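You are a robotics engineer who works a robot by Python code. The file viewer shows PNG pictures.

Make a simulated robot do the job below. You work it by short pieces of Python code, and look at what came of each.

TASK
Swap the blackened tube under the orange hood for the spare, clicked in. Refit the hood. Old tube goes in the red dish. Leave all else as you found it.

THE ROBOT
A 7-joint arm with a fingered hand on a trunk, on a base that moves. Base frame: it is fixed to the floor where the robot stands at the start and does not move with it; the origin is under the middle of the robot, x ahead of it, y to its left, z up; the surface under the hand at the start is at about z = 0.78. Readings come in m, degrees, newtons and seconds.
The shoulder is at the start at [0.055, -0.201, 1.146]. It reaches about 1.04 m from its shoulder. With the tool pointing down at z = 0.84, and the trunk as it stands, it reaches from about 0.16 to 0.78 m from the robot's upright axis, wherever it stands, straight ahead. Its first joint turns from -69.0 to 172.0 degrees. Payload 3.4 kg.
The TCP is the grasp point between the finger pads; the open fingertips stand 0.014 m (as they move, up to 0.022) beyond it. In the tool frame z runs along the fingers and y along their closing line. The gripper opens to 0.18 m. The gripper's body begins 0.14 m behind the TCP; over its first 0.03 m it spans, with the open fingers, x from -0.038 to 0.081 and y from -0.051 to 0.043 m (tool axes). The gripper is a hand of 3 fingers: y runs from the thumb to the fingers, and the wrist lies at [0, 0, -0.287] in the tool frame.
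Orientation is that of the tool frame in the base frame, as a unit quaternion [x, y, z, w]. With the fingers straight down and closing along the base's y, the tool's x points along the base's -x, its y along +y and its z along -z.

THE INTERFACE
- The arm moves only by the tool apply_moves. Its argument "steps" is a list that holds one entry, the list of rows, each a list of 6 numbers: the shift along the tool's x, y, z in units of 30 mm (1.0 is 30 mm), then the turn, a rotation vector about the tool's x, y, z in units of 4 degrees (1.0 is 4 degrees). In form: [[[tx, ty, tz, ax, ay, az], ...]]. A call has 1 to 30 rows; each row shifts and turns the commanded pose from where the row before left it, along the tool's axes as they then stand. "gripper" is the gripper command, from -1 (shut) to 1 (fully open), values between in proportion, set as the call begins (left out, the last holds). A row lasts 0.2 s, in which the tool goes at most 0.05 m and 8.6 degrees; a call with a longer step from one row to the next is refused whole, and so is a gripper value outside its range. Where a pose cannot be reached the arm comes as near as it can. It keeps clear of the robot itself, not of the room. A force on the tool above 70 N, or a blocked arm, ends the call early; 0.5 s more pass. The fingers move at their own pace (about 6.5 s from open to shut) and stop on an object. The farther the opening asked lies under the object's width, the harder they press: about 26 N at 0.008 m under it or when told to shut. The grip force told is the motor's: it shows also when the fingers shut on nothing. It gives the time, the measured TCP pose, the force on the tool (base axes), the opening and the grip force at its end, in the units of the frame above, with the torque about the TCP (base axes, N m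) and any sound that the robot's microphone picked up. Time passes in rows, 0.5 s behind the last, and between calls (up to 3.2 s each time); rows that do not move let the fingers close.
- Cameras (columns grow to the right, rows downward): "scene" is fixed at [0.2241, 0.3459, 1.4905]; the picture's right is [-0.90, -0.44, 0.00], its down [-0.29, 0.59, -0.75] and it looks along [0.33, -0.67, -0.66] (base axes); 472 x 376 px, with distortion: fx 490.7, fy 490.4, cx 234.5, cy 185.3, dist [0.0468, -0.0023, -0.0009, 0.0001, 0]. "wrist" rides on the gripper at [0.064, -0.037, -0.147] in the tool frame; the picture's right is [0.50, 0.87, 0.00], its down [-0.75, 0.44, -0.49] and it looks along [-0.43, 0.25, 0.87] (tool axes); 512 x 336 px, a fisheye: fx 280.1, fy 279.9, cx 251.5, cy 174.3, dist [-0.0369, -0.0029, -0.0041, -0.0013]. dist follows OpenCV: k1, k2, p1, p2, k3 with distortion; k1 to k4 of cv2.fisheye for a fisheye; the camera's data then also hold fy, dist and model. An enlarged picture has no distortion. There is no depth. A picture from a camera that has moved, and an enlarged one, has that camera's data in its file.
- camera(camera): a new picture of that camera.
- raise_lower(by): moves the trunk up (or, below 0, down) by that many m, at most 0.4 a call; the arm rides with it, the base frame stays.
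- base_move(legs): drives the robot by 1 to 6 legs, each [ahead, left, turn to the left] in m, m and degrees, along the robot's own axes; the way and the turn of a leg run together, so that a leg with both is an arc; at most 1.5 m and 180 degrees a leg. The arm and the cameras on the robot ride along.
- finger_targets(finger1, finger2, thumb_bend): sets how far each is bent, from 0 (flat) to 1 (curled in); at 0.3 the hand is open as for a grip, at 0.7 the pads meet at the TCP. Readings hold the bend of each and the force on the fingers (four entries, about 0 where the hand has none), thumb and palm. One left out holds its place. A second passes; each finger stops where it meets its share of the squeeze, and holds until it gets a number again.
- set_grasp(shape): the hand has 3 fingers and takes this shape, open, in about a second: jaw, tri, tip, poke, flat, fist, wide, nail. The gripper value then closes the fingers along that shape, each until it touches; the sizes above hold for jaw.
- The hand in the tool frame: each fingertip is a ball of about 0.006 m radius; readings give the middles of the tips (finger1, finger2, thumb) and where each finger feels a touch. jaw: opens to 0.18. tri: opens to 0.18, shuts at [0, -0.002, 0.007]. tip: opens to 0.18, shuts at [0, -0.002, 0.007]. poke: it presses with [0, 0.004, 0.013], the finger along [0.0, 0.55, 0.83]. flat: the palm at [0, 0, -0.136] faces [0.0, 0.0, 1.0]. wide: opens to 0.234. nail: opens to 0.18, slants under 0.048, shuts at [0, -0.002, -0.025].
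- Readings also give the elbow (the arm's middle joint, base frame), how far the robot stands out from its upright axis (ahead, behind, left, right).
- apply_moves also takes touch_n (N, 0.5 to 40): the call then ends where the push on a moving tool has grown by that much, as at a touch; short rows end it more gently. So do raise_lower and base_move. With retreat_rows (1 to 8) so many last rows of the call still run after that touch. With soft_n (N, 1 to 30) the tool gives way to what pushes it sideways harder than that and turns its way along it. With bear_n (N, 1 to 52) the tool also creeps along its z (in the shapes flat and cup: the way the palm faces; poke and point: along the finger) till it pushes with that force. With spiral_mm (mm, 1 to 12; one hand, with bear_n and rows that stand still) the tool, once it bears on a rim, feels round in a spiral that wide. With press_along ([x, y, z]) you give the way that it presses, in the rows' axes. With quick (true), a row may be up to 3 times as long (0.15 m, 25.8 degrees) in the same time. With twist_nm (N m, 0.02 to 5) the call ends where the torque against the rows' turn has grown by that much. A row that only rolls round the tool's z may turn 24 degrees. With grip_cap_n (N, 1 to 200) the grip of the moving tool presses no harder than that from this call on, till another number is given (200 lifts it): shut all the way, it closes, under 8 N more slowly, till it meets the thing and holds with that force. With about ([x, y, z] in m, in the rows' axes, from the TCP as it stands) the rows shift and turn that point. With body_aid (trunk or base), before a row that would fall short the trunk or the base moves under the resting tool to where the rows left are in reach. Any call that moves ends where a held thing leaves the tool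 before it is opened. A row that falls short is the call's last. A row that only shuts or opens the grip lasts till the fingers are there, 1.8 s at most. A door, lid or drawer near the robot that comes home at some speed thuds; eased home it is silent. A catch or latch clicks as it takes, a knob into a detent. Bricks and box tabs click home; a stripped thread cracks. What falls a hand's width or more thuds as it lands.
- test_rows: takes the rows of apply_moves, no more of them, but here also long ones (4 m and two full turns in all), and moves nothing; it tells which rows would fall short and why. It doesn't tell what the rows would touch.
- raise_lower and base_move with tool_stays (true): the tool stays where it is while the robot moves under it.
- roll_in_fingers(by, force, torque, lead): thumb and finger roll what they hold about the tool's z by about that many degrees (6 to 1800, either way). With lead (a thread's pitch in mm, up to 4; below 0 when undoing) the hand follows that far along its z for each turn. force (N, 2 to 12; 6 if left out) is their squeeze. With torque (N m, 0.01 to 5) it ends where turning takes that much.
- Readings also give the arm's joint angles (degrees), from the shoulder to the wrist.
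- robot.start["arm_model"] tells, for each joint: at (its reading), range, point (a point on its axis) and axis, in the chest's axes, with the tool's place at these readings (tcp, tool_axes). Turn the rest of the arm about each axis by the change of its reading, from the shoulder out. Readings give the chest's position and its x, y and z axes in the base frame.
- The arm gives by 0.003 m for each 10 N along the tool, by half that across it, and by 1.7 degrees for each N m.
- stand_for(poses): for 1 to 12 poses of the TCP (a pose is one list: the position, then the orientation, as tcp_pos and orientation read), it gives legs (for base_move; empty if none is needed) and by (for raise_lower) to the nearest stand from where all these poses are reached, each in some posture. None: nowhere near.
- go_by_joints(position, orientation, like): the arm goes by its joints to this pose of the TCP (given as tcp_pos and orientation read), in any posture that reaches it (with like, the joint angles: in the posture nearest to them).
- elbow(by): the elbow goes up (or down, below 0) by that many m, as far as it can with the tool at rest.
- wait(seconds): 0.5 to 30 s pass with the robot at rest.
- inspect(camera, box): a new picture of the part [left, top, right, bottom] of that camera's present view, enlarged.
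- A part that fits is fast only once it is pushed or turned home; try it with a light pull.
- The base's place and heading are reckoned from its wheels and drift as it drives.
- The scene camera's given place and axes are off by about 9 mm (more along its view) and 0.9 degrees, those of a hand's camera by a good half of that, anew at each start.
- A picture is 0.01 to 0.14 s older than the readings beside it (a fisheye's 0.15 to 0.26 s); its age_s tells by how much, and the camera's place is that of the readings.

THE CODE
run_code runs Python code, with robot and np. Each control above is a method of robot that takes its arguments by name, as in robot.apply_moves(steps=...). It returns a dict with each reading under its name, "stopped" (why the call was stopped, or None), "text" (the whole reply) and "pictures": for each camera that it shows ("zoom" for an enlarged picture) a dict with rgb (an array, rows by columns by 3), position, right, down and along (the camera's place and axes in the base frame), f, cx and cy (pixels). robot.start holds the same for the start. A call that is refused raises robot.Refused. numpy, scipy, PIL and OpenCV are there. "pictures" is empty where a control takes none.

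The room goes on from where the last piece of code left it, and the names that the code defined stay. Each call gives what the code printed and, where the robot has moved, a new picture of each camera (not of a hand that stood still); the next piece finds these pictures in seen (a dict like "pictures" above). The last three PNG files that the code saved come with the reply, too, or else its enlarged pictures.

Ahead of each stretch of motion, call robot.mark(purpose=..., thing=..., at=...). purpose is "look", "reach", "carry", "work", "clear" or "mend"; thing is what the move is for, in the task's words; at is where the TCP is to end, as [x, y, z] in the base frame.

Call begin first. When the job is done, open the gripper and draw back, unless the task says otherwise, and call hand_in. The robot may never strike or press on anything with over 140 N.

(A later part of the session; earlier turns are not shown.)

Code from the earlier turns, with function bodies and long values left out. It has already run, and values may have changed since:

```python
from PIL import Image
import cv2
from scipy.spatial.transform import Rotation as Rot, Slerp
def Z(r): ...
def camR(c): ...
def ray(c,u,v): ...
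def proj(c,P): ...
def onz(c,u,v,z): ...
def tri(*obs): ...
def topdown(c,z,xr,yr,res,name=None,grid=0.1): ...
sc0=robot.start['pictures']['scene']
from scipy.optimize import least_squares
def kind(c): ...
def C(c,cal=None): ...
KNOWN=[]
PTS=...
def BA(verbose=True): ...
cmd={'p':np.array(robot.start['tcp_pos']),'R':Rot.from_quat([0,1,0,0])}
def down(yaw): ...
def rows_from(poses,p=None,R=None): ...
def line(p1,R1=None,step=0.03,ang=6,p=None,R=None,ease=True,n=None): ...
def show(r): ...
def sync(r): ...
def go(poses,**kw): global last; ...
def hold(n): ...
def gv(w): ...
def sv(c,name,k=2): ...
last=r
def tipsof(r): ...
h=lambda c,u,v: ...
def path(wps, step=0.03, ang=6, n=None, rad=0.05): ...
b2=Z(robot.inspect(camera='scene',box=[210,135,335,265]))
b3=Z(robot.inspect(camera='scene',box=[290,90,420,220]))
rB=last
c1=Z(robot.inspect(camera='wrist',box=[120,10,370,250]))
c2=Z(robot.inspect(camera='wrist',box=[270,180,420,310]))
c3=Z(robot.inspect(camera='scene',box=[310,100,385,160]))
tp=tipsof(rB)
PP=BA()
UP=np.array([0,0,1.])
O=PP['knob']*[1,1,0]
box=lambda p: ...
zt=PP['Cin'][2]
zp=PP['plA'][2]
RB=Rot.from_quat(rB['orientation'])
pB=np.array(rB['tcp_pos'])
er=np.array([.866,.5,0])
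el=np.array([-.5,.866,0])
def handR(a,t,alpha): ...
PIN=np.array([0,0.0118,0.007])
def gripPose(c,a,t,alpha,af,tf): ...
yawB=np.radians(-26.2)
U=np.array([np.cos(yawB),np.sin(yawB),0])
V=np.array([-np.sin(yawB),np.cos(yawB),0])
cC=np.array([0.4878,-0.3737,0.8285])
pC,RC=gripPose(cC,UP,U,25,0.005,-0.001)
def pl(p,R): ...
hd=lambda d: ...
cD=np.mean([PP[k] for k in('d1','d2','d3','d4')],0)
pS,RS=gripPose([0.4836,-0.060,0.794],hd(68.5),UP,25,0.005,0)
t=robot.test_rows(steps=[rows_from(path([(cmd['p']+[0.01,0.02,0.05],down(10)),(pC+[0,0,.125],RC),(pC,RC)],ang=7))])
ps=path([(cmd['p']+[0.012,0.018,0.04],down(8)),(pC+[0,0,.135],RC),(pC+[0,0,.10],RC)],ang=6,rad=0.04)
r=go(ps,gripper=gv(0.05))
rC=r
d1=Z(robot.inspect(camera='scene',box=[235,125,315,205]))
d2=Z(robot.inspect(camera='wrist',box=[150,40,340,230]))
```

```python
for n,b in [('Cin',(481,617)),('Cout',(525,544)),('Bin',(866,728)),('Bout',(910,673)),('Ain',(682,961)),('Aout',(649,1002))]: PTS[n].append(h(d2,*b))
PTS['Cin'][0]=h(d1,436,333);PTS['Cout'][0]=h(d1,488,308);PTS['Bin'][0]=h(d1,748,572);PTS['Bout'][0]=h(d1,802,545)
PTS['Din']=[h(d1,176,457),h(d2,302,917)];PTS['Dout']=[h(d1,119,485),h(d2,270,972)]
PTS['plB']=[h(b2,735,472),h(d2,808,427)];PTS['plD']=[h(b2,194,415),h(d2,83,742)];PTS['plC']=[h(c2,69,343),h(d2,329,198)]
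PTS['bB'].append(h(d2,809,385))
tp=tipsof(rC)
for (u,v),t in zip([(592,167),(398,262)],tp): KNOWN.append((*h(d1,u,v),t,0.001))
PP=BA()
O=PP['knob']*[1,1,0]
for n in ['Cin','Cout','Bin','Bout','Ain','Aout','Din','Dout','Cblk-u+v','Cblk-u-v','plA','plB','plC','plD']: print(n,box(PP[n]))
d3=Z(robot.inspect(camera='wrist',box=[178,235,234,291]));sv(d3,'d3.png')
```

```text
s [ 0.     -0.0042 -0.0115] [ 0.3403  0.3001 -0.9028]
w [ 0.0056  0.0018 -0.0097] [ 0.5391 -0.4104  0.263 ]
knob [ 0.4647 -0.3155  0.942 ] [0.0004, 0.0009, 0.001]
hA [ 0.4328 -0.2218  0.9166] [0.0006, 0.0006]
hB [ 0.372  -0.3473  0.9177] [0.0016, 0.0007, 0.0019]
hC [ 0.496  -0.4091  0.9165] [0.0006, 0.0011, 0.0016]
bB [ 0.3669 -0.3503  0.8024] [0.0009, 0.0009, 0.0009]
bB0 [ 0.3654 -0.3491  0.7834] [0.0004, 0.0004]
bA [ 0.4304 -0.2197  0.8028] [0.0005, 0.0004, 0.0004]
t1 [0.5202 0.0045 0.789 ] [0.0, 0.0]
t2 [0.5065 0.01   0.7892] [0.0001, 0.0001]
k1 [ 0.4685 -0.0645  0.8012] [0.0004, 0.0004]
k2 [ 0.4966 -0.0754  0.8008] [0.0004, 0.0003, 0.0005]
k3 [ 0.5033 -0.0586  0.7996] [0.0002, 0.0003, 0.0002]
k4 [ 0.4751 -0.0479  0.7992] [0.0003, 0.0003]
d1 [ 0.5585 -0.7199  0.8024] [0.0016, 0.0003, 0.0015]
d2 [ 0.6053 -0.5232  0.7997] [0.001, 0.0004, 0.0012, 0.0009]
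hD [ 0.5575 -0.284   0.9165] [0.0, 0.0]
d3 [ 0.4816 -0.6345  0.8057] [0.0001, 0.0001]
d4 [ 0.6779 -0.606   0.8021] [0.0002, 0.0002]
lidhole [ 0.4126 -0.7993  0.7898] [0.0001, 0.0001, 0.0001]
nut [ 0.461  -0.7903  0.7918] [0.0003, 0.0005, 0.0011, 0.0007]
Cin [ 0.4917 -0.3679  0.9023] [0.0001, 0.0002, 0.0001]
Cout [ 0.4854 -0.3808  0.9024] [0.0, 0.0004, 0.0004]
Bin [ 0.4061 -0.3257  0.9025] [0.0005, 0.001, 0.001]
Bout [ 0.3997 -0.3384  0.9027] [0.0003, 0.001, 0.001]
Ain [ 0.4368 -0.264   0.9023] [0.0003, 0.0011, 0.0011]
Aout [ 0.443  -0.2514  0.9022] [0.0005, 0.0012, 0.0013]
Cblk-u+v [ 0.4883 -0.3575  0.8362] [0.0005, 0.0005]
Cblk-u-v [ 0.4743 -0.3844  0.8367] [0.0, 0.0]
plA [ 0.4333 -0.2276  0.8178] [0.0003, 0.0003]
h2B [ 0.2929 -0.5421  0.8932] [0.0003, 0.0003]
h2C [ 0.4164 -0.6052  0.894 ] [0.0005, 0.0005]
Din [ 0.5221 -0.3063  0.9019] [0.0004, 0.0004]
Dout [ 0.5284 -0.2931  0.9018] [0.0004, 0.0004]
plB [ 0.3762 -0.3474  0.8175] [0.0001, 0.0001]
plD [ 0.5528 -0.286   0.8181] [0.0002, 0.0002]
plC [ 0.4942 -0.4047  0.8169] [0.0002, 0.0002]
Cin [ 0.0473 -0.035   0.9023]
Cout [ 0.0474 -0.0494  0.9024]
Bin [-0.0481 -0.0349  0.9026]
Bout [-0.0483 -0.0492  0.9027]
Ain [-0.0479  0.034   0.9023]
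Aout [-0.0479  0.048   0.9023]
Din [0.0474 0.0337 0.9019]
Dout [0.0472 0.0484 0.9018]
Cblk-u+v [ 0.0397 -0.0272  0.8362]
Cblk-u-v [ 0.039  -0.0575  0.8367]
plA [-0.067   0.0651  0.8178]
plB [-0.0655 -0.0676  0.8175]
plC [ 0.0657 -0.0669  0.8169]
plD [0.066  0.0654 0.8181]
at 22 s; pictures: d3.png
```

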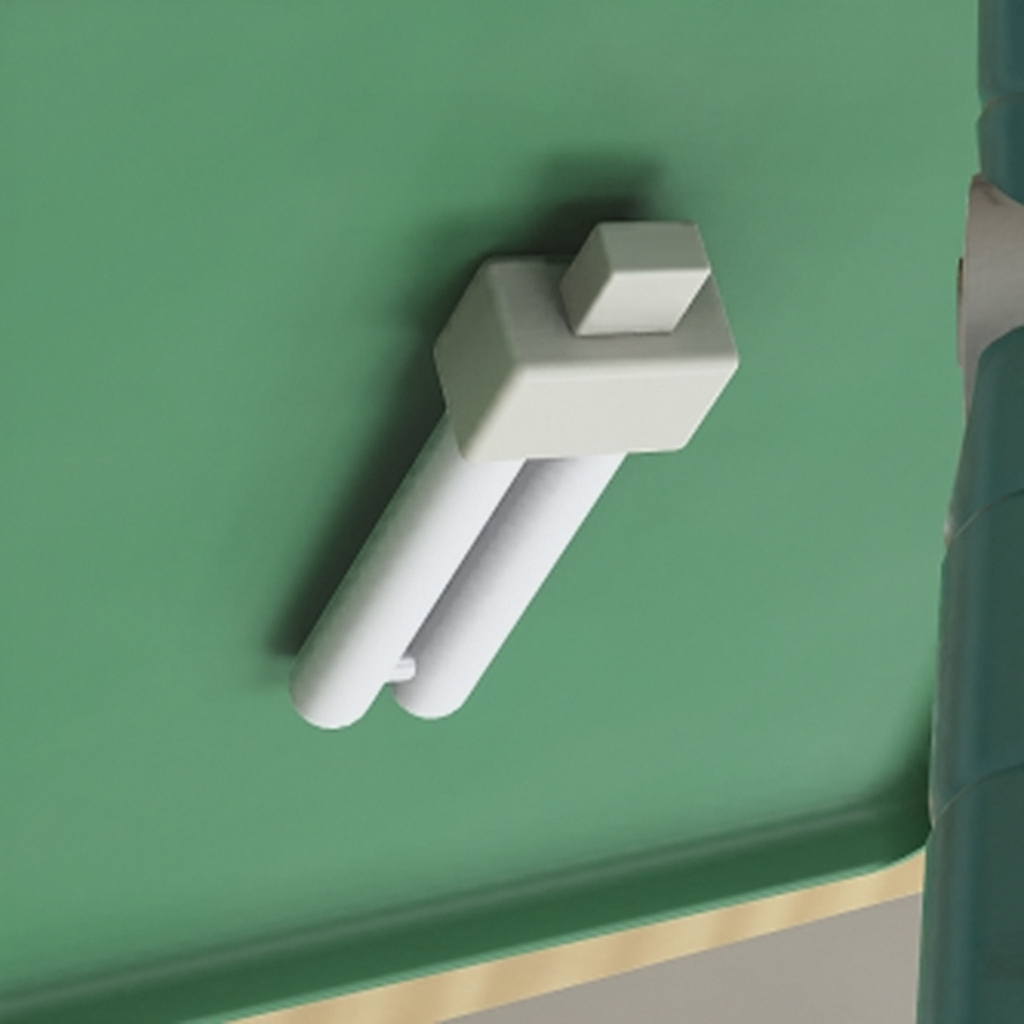

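```python
sync(last)
cC=np.array([0.4886,-0.3744,0.827])
pC,RC=gripPose(cC,UP,U,25,0.0035,-0.0015)
robot.mark(purpose='reach',thing='blackened tube',at=[float(x) for x in pC])
r=go(line(pC,RC,n=14));rC2=r
print([box(t)-box(cC) for t in tipsof(r)])
e1=Z(robot.inspect(camera='scene',box=[230,140,310,210]));sv(e1,'e1.png')
e2=Z(robot.inspect(camera='wrist',box=[180,90,330,240]));sv(e2,'e2.png')
```

```text
{'stopped': None, 'clock': 25.2, 'tcp_pos': [0.4998, -0.381, 0.8323], 'orientation': [-0.516, 0.829, 0.182, -0.117], 'wrist_force': [-0.6, 0.2, 0.3], 'ft_torque': [0.0, 0.0, 0.04], 'grip_width': 0.0491, 'finger_force': 0.0, 'finger forces': [0.1, 0.0, 0.0, 0.0, 0.0, 0.1], 'fingertips': [[0.0275, 0.0167, 0.0076], [-0.0268, 0.0161, 0.0076], [0.0005, -0.0307, 0.0076]], 'joint angles': [-51.9, 129.2, 24.7, 76.2, -45.2, 81.0, 26.8], 'elbow': [0.2857, -0.4894, 1.2516]}
{"joints allow a turn about the tool's z of": [160.0, -200.0]}
err [ 0.0003 -0.0012  0.0004] [-0.3235  0.1419  0.0775]
[array([-0.0053, -0.0285,  0.0056]), array([-0.0049,  0.0258,  0.005 ]), array([ 0.0376, -0.0016, -0.0146])]
at 25 s; pictures: scene, wrist, e1.png, e2.png
```

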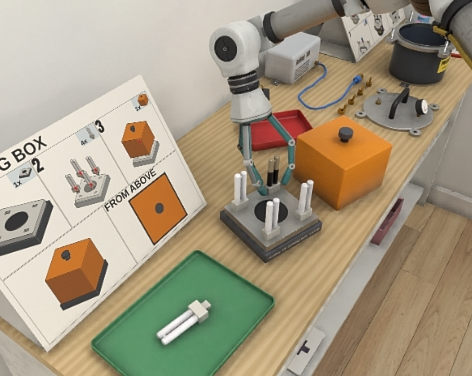

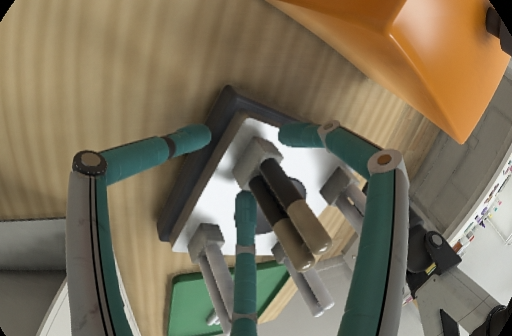

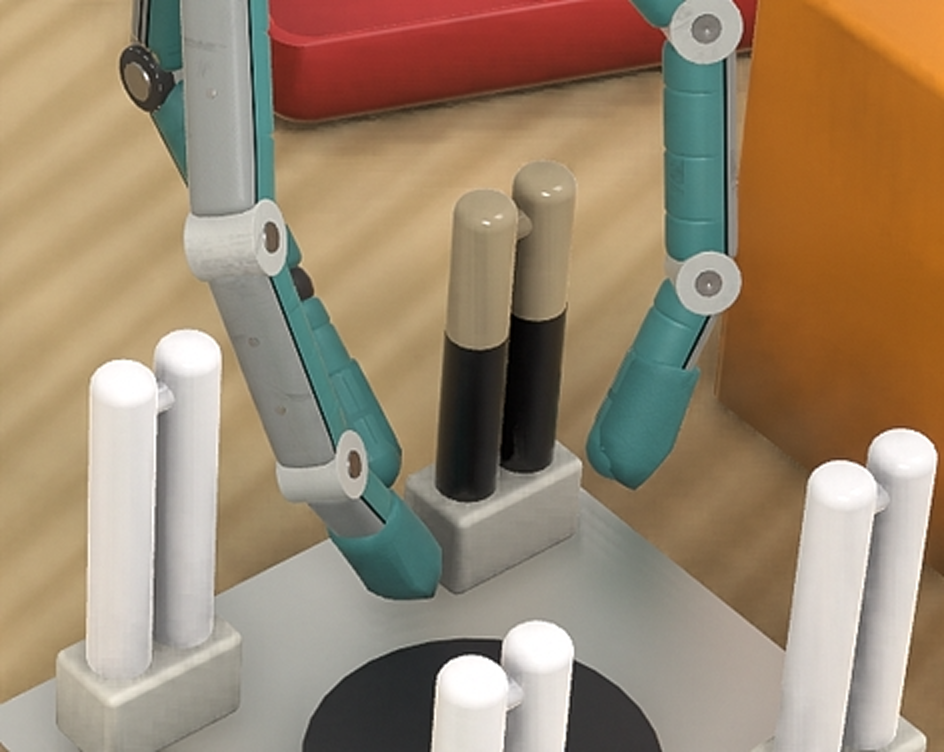

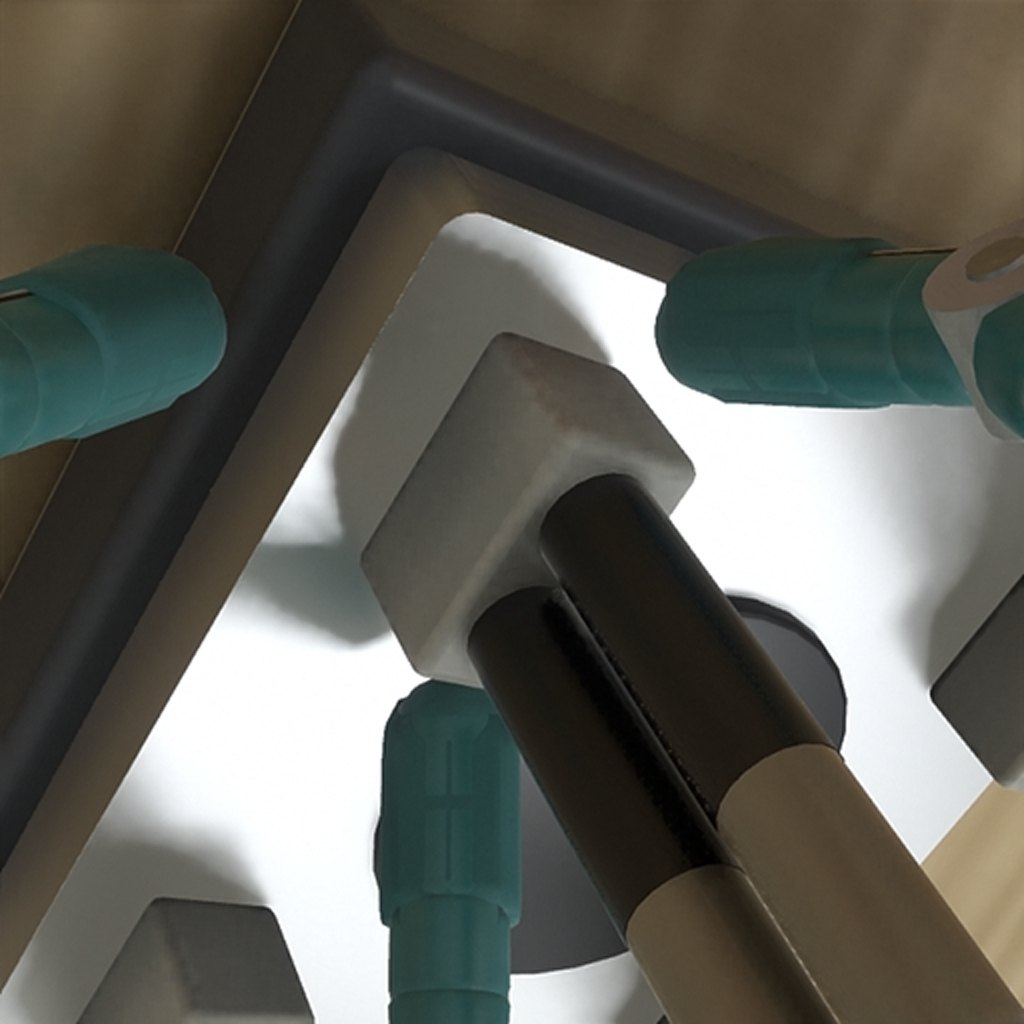

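```python
import itertools
BW,BT,BH=0.032,0.018,0.018; PW,PT,PH=0.013,0.009,0.014; TW,TR,TA=0.0072,0.006,0.0753
def boxedges(lo,hi):
    cs=[np.array(c) for c in itertools.product(*zip(lo,hi))]
    return [(a,b) for a,b in itertools.combinations(cs,2) if (a!=b).sum()==1]
def ball(c,t,r):
    d=t-c['position'];d/=np.linalg.norm(d);e1=np.cross(d,[1,0,0]);e1/=np.linalg.norm(e1);e2=np.cross(d,e1)
    return proj(c,[t+r*(np.cos(x)*e1+np.sin(x)*e2) for x in np.linspace(0,6.28,40)])
def overlay(c0,cen,M,name,tips=(),k=2):
    # M columns: w,t,a
    c=C(c0);im=cv2.resize(c['rgb'],None,fx=k,fy=k,interpolation=cv2.INTER_CUBIC);T=lambda p:cen+M@p
    dr=lambda pts,col,cl=False:cv2.polylines(im,[(pts*k+(k-1)/2).round().astype(np.int32)],cl,col,1,cv2.LINE_AA)
    for a,b in boxedges([-BW/2,-BT/2,-BH/2],[BW/2,BT/2,BH/2])+boxedges([-PW/2,-PT/2,-BH/2-PH],[PW/2,PT/2,-BH/2]): dr(proj(c,[T(a),T(b)]),(255,0,0))
    for s in(-1,1): dr(ball(c,T(np.array([s*TW,0,TA])),TR),(255,0,0),True)
    for t in tips: dr(ball(c,t,0.006),(255,255,0),True)
    Image.fromarray(im).save(name)
MC=np.c_[-V,U,UP]
overlay(e2,cC,MC,'o2.png',tipsof(last));overlay(e1,cC,MC,'o1.png',tipsof(last))
```

```text
at 25 s; pictures: o2.png, o1.png
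```

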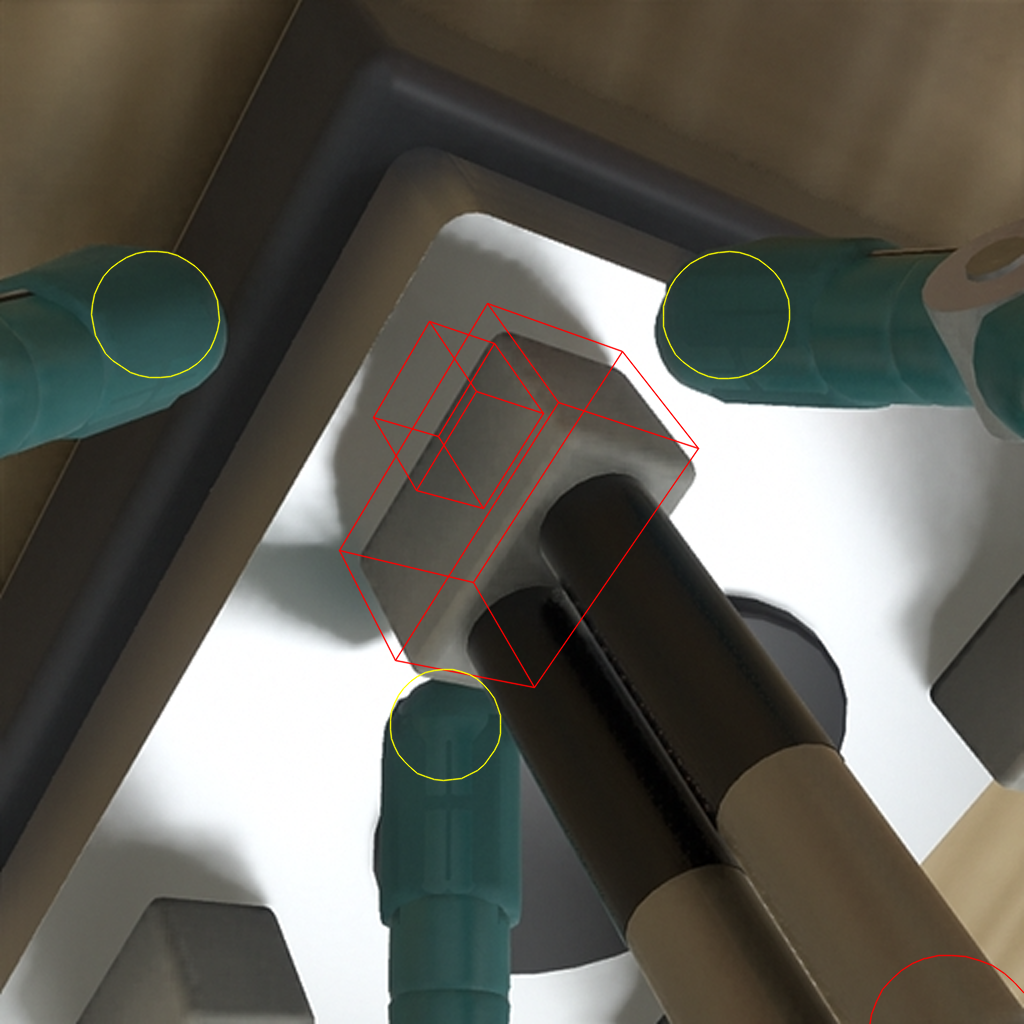

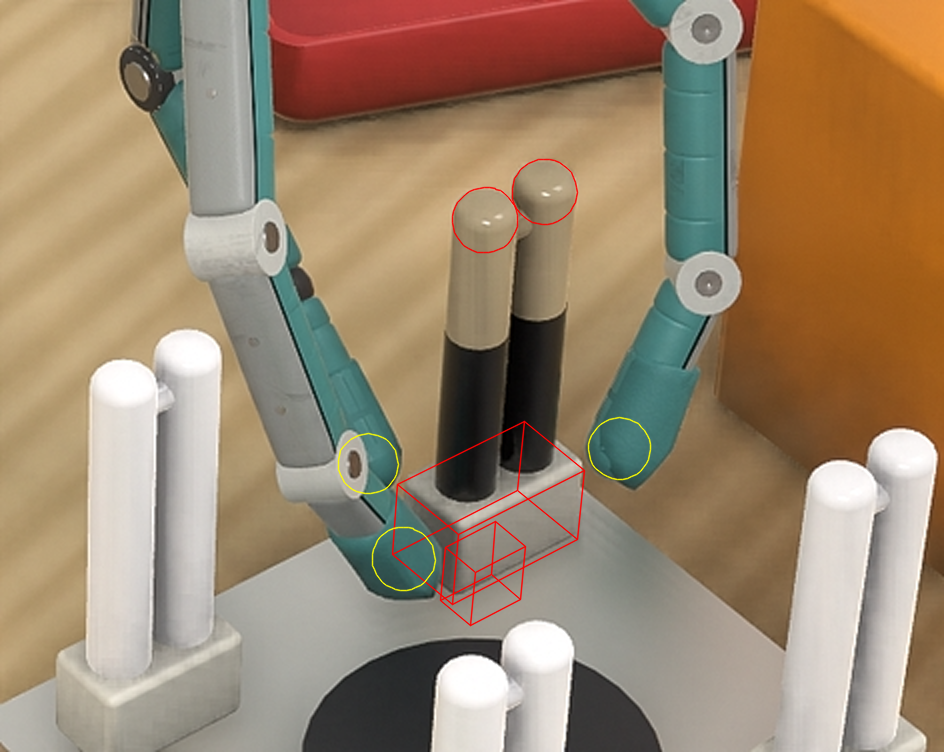

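```python
BW,BT=0.031,0.017
sync(last)
r=go(line(cmd['p']+V*0.0022-U*0.0005-UP*0.001,RC,n=1))
r=robot.finger_targets(finger1=0.7,finger2=0.7);last=r;print(r['text'])
print([box(t)-box(cC) for t in tipsof(r)])
e3=Z(robot.inspect(camera='scene',box=[230,140,310,210]))
e4=Z(robot.inspect(camera='wrist',box=[180,100,350,280]))
overlay(e4,cC,MC,'o2.png',tipsof(last));overlay(e3,cC,MC,'o1.png',tipsof(last))
```

```text
{'stopped': None, 'clock': 25.8, 'tcp_pos': [0.4986, -0.3788, 0.8305], 'orientation': [-0.517, 0.829, 0.182, -0.112], 'wrist_force': [-0.7, 0.1, 0.2], 'ft_torque': [-0.03, -0.01, 0.01], 'grip_width': 0.0491, 'finger_force': 0.0, 'finger forces': [0.0, 0.1, 0.1, 0.1, 0.1, 0.0], 'fingertips': [[0.0275, 0.0167, 0.0076], [-0.0268, 0.0161, 0.0076], [0.0005, -0.0307, 0.0076]], 'joint angles': [-51.7, 128.9, 24.8, 76.6, -45.3, 80.5, 26.9], 'elbow': [0.2885, -0.4916, 1.2496]}
{"joints allow a turn about the tool's z of": [160.0, -200.0]}
err [-0.0017  0.     -0.0008] [-0.0149 -0.354   0.0672]
clock: 26.7
tcp_pos: [0.4985, -0.3775, 0.8322]
orientation: [-0.517, 0.829, 0.183, -0.112]
wrist_force: [-3.1, 0.9, 5.0]
mean force: [-1.25, 0.32, 1.82]
ft_torque: [0.02, 0.03, 0.0]
grip_width: 0.0307
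finger_force: 6.2
shape: fingers
bend: [0.62, 0.63, 0.59]
finger forces: [6.7, 6.1, 0.0, 0.0, 0.1, 0.0]
fingertips: [[0.0202, 0.0104, 0.0116], [-0.0202, 0.0086, 0.0111], [0.0005, -0.0307, 0.0076]]
touch: [[0.0165, 0.01, 0.0112], [-0.0159, 0.0097, 0.0111], -]
joint angles: [-51.8, 129.0, 24.8, 76.5, -45.1, 80.7, 26.7]
elbow: [0.2873, -0.4904, 1.252]
trunk travel left (down, up): [-0.255, 0.288]
robot x, y, heading: [-0.0004, -0.0003, -0.0]
stands out: [0.658, 0.256, 0.238, 0.581]
chest position: [0.038, -0.0054, 1.1476]
chest axes: [[0.9925, 0.0006, -0.1222], [0.0001, 1.0, 0.0051], [0.1222, -0.005, 0.9925]]
[array([-0.004 , -0.0186, -0.001 ]), array([-0.0022,  0.0218, -0.0012]), array([ 0.0349,  0.0012, -0.0146])]
at 27 s; pictures: scene, wrist, o2.png, o1.png
```

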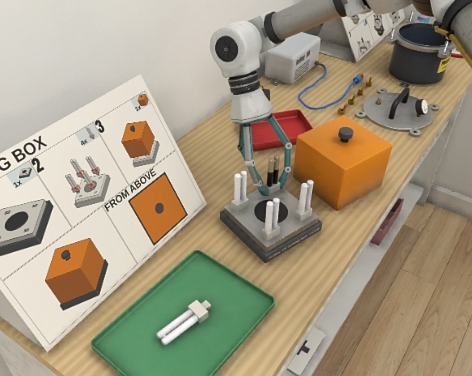

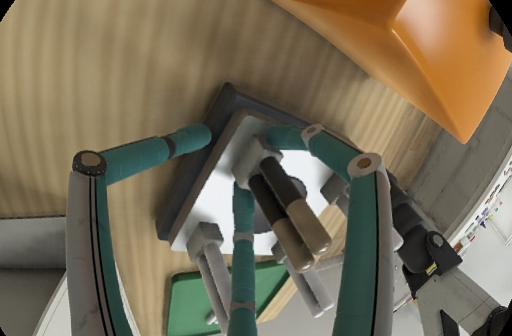

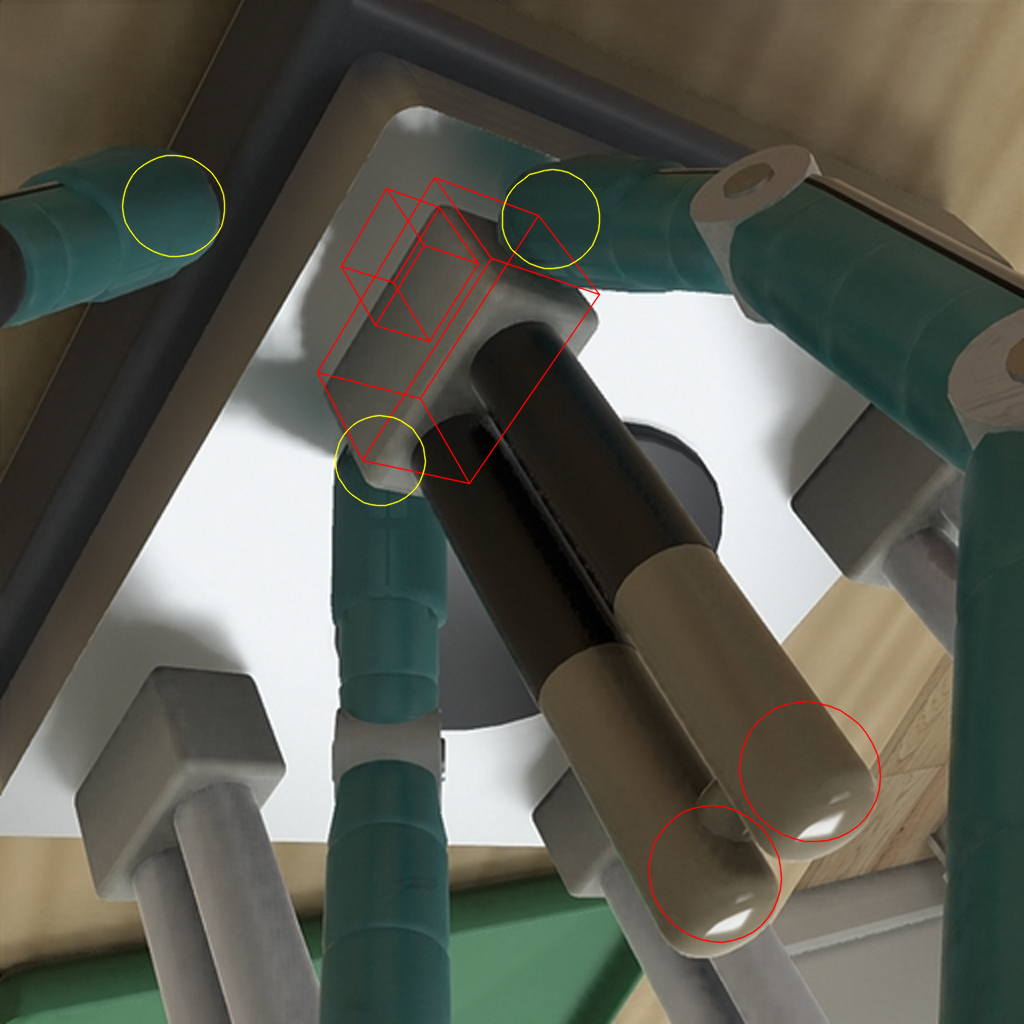

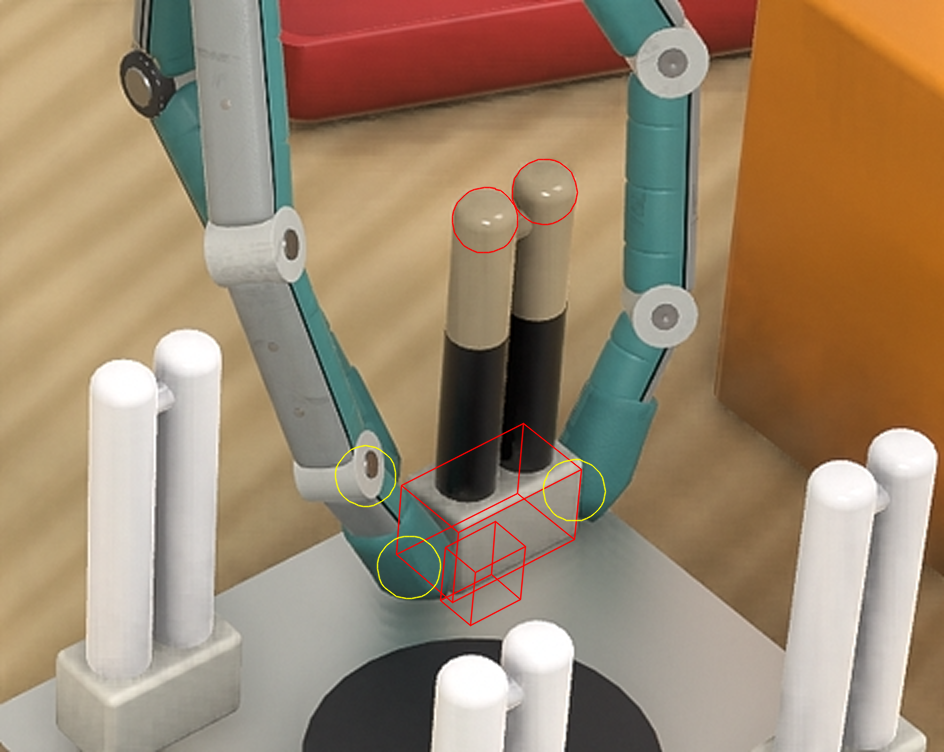

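```python
def brief(r):
    F=np.array(r.get('mean force',r['wrist_force']))
    print('stop',r['stopped'],'| tcp',r['tcp_pos'],'box',box(np.array(r['tcp_pos']))-box(cC),'| F(u,v,z)',np.round([F@U,F@V,F[2]],1),'inst',r['wrist_force'],'T',r['ft_torque'])
    print('  ff',r['finger forces'],'bend',r['bend'],'tips',r['fingertips'],'touch',r.get('touch'))
    ex={k:v for k,v in r.items() if k not in robot.start and k not in('touch','mean force') and 'joints allow' not in k}
    if ex: print('  ',ex)
r=robot.wait(seconds=1.0);last=r;brief(r);print([box(t)-box(cC) for t in tipsof(r)])
```

```text
stop None | tcp [0.4986, -0.3775, 0.8322] box [0.0103 0.0016 0.0052] | F(u,v,z) [-2.9 -0.5  3.5] inst [-1.9, 0.6, 3.0] T [0.01, 0.05, 0.02]
  ff [6.6, 6.2, 0.1, 0.0, 0.0, 0.0] bend [0.62, 0.62, 0.59] tips [[0.0202, 0.0104, 0.0116], [-0.0201, 0.0097, 0.0119], [0.0005, -0.0307, 0.0076]] touch [[0.0161, 0.0093, 0.0112], [-0.0165, 0.0102, 0.0119], None]
[array([-0.0039, -0.0186, -0.001 ]), array([-0.0035,  0.0217, -0.0015]), array([ 0.035 ,  0.0012, -0.0146])]
at 28 s; pictures: scene, wrist
```

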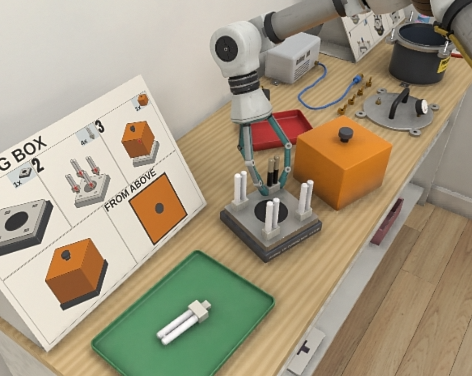

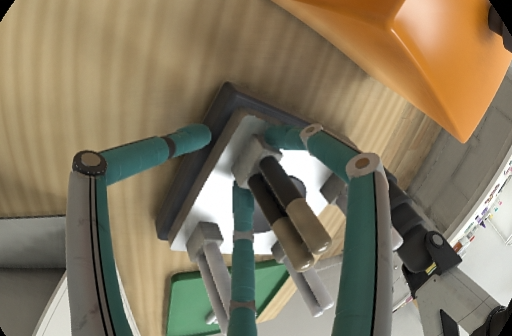

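```python
r=robot.finger_targets(finger1=0.8,finger2=0.8);last=r;brief(r);print([box(t)-box(cC) for t in tipsof(r)])
e4=Z(robot.inspect(camera='wrist',box=[180,100,350,280]))
overlay(e4,cC,MC,'o2.png',tipsof(last))
```

```text
stop None | tcp [0.498, -0.377, 0.8325] box [0.0096 0.0018 0.0055] | F(u,v,z) [-4.3 -0.3  4.2] inst [-4.5, 1.0, 3.7] T [0.06, 0.05, 0.03]
  ff [8.8, 8.6, 0.0, 0.0, 0.0, 0.0] bend [0.63, 0.63, 0.59] tips [[0.0205, 0.01, 0.0108], [-0.018, 0.0084, 0.0119], [0.0005, -0.0307, 0.0076]] touch [[0.0166, 0.0087, 0.0114], [-0.0158, 0.0074, 0.0112], None]
[array([-0.004 , -0.0187, -0.0002]), array([-0.0031,  0.0198, -0.0017]), array([ 0.0342,  0.0014, -0.0143])]
at 29 s; pictures: scene, wrist, o2.png
```

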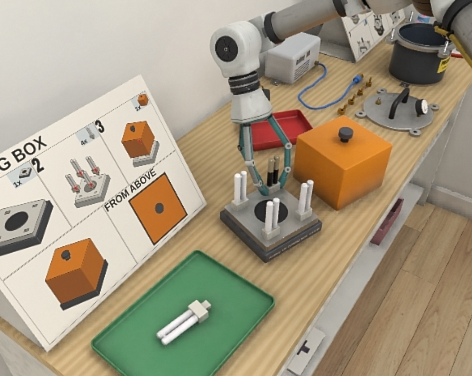

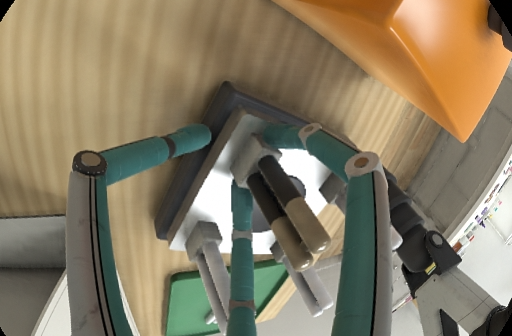

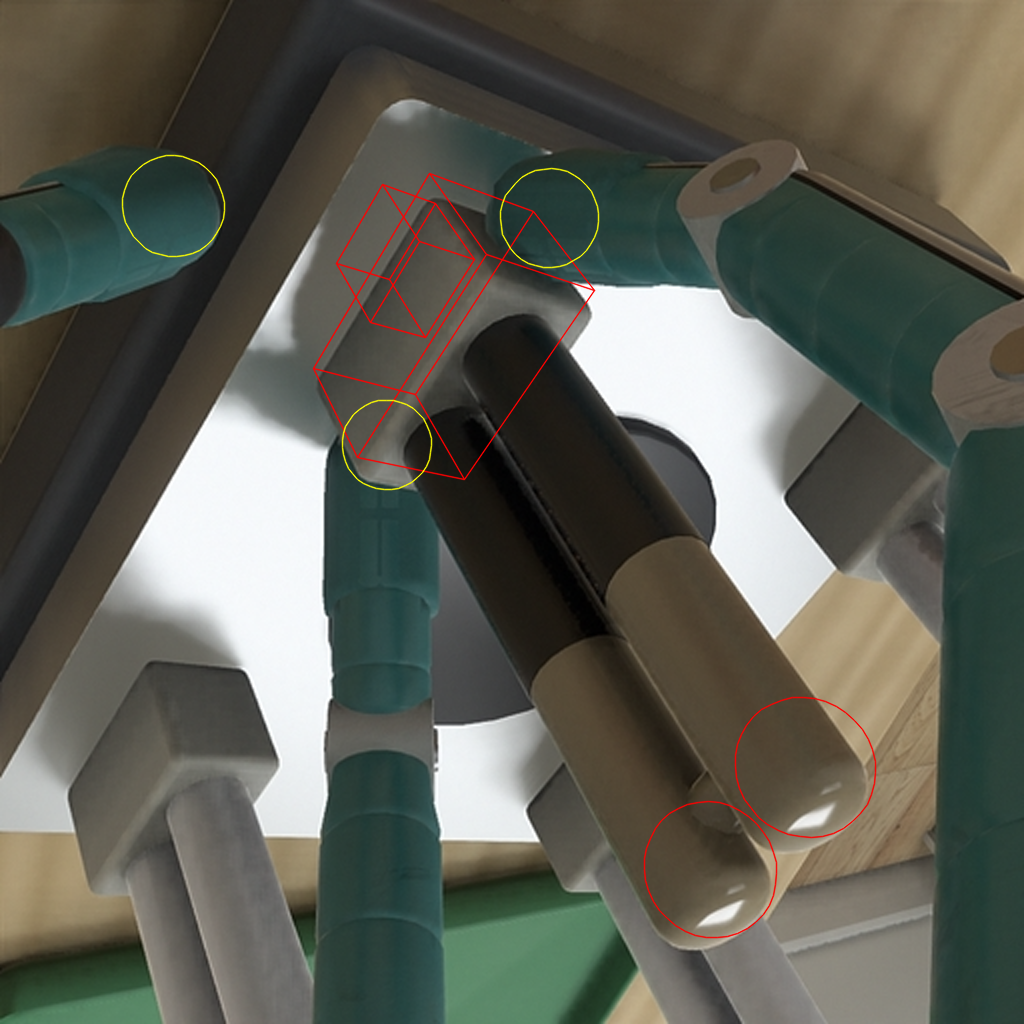

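```python
def shift(d,n=1,**kw):
    global last
    ps=line(cmd['p']+np.array(d),n=n,ease=False)
    r=robot.apply_moves(steps=[rows_from(ps)],**kw);last=r
    if r['stopped']: sync(r)
    else: cmd['p']=ps[-1][0]
    brief(r);print('  tips box',[box(t)-box(cC) for t in tipsof(r)]);return r
robot.mark(purpose='work',thing='blackened tube',at=[float(x) for x in cmd['p']+UP*0.03])
r=shift(UP*0.005-U*0.0025,n=3)
e3=Z(robot.inspect(camera='scene',box=[230,140,310,210]))
e4=Z(robot.inspect(camera='wrist',box=[180,100,350,280]))
overlay(e4,cC,MC,'o2.png',tipsof(last));overlay(e3,cC,MC,'o1.png',tipsof(last))
```

```text
stop None | tcp [0.4958, -0.3763, 0.835] box [0.0073 0.0015 0.008 ] | F(u,v,z) [-3.8 -0.4 -1.9] inst [-3.6, 1.3, -1.9] T [-0.01, 0.03, 0.0]
  ff [8.6, 8.0, 0.1, 0.0, 0.0, 0.0] bend [0.63, 0.63, 0.59] tips [[0.0195, 0.0066, 0.0112], [-0.02, 0.0063, 0.01], [0.0005, -0.0307, 0.0076]] touch [[0.0171, 0.0076, 0.0118], [-0.0145, 0.0057, 0.0106], None]
  tips box [array([-0.0034, -0.018 ,  0.0006]), array([-0.0026,  0.0215,  0.0016]), array([ 0.032 ,  0.001 , -0.0118])]
at 30 s; pictures: scene, wrist, o2.png, o1.png
```

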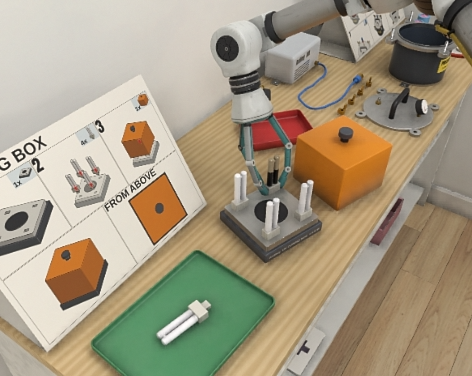

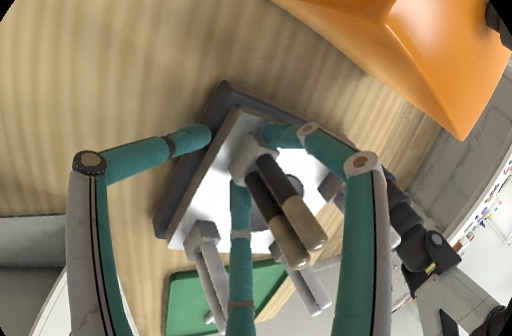

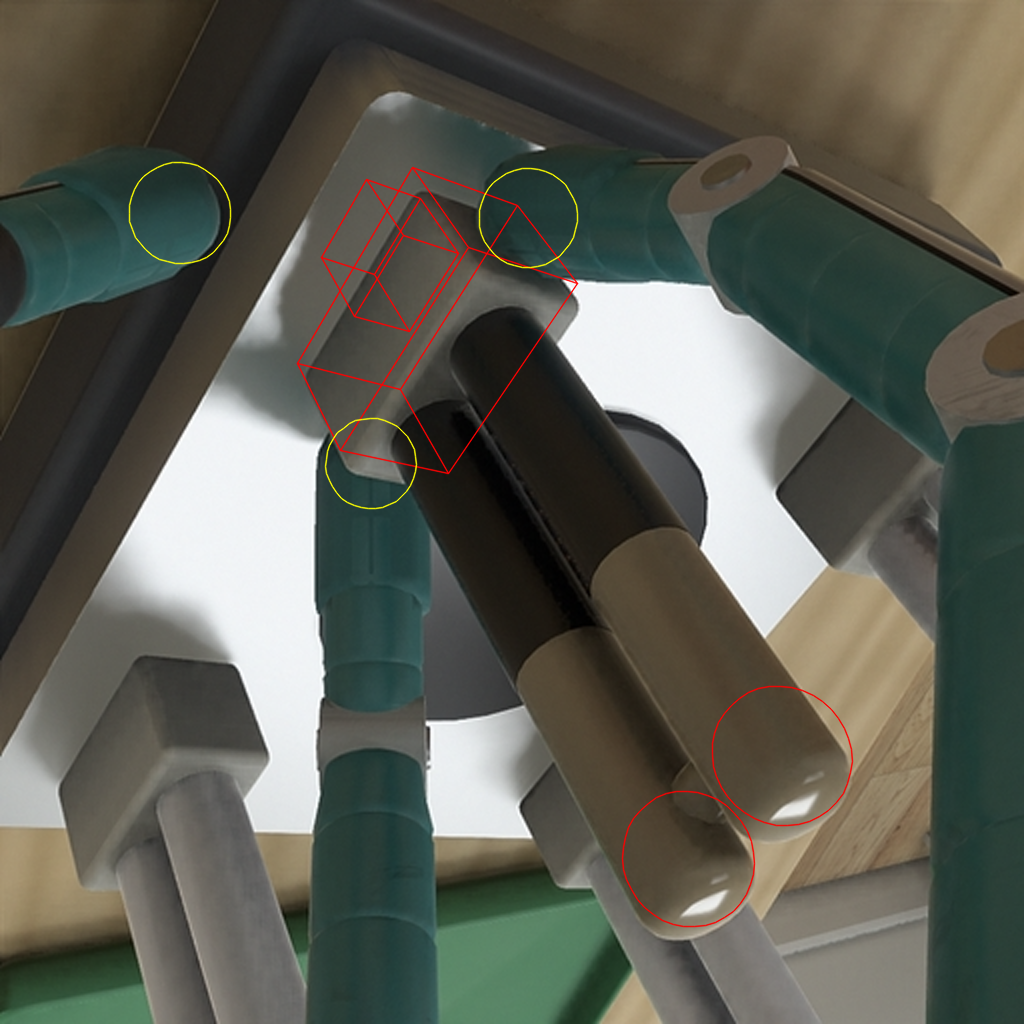

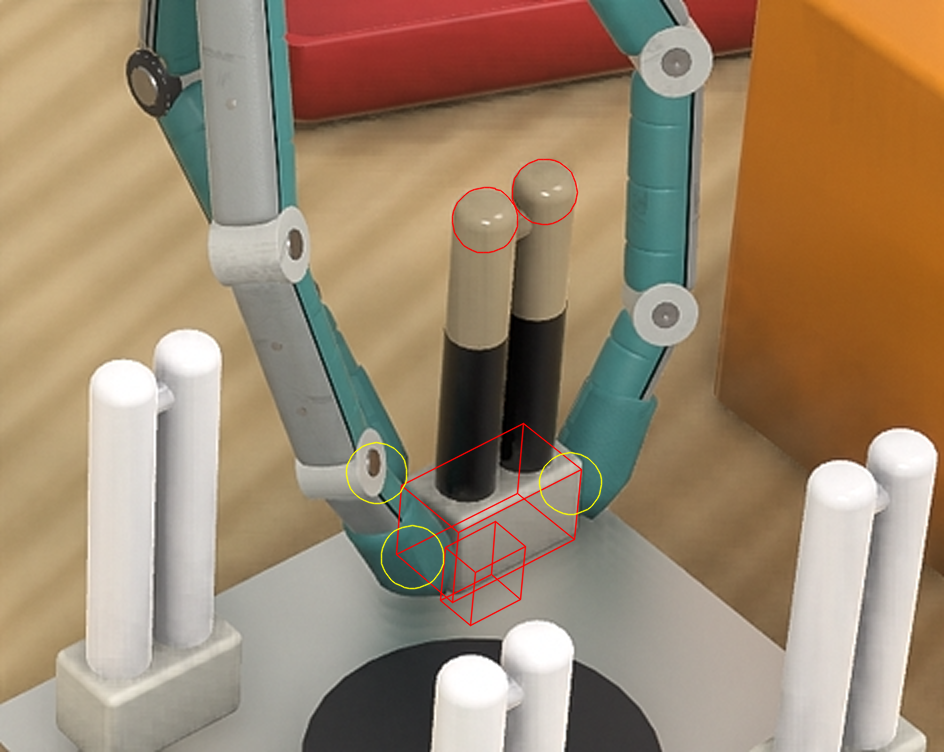

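```python
r=shift(UP*0.005-U*0.003,n=3)
def look2(cen=None,M=None,sb=[230,140,310,210],wb=[180,100,350,280]):
    global e3,e4
    e3=Z(robot.inspect(camera='scene',box=sb));e4=Z(robot.inspect(camera='wrist',box=wb))
    cen=cC if cen is None else cen;M=MC if M is None else M
    overlay(e4,cen,M,'o2.png',tipsof(last));overlay(e3,cen,M,'o1.png',tipsof(last))
look2()
```

```text
stop None | tcp [0.4941, -0.3756, 0.8401] box [0.0055 0.0014 0.0131] | F(u,v,z) [-1.2  0.2 -0.6] inst [-1.0, 0.7, -0.6] T [-0.04, 0.01, -0.03]
  ff [9.4, 8.7, 0.0, 0.0, 0.1, 0.1] bend [0.64, 0.64, 0.59] tips [[0.02, 0.0047, 0.0098], [-0.0203, 0.0033, 0.0098], [0.0005, -0.0307, 0.0076]] touch [[0.0156, 0.0044, 0.01], [-0.016, 0.004, 0.0109], None]
   {'heard': 'pop'}
  tips box [array([-0.0029, -0.0186,  0.0061]), array([-0.0016,  0.0217,  0.0056]), array([ 0.0302,  0.0009, -0.0066])]
at 30 s; pictures: scene, wrist, o2.png, o1.png
```

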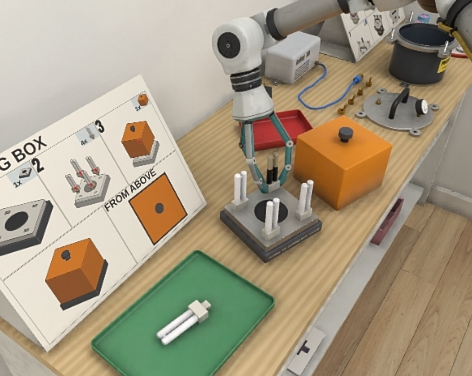

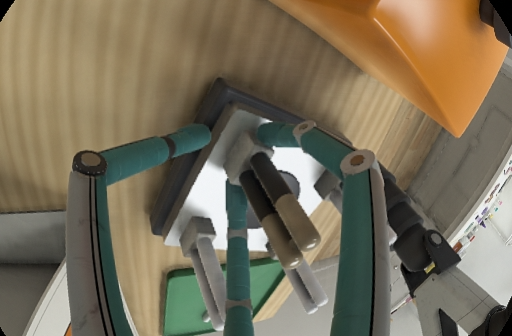

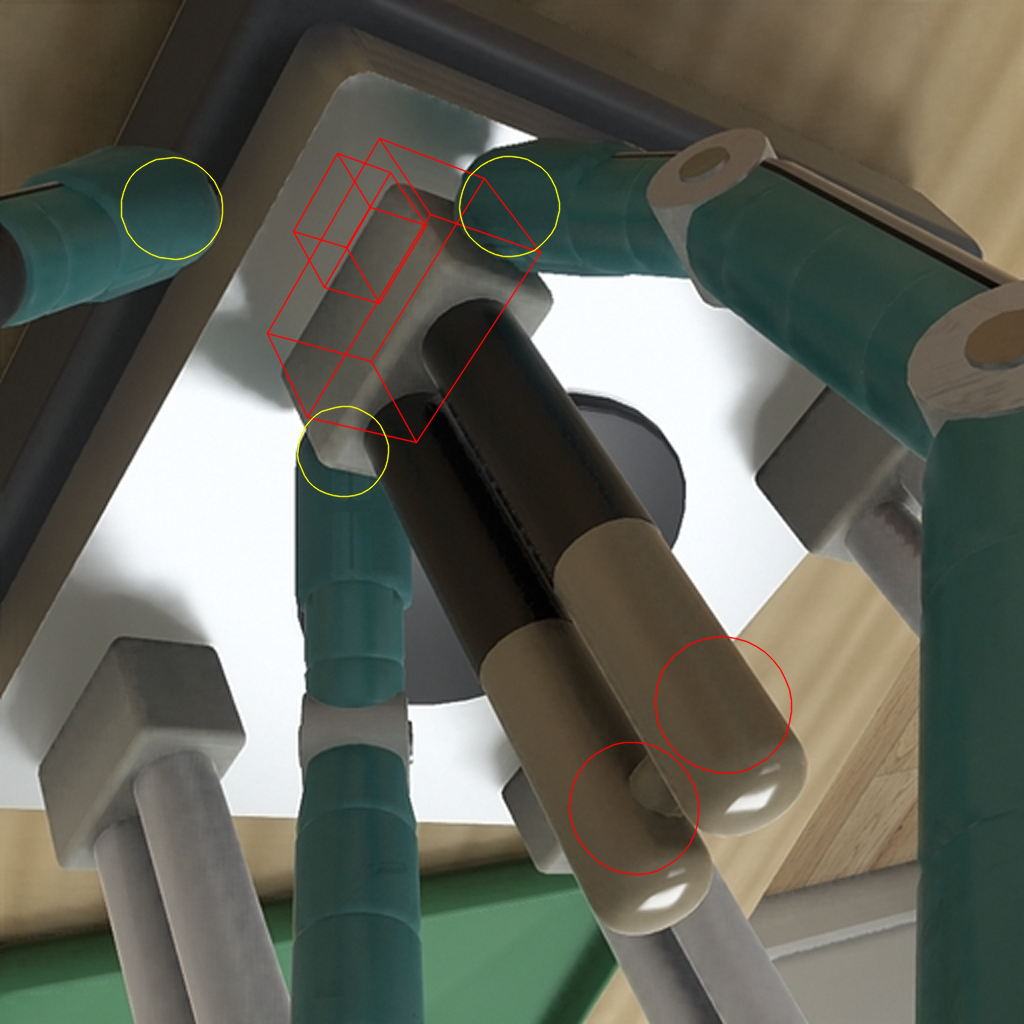

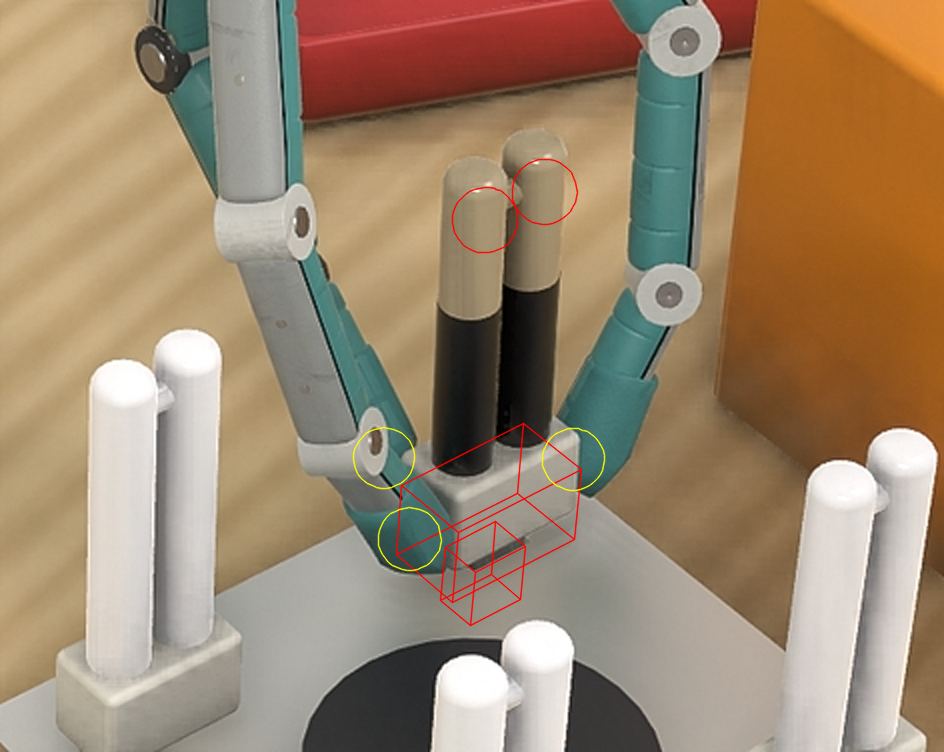

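```python
r=shift(UP*0.022-U*0.002,n=6);rC3=r
look2(cC+UP*0.0275,sb=[230,130,310,205],wb=[160,80,350,280])
f1,f2=e3,e4
```

```text
stop None | tcp [0.4926, -0.3746, 0.8613] box [0.0037 0.0016 0.0343] | F(u,v,z) [-0.5 -0.3 -0.9] inst [-0.6, 0.0, -0.9] T [0.01, 0.01, 0.04]
  ff [8.9, 9.1, 0.0, 0.1, 0.1, 0.1] bend [0.64, 0.64, 0.59] tips [[0.02, 0.0047, 0.0098], [-0.0203, 0.0033, 0.0098], [0.0005, -0.0307, 0.0076]] touch [[0.0158, 0.0043, 0.01], [-0.0155, 0.0043, 0.0106], None]
  tips box [array([-0.0047, -0.0184,  0.0273]), array([-0.0034,  0.0219,  0.0268]), array([0.0284, 0.0012, 0.0146])]
at 32 s; pictures: scene, wrist, o2.png, o1.png
```

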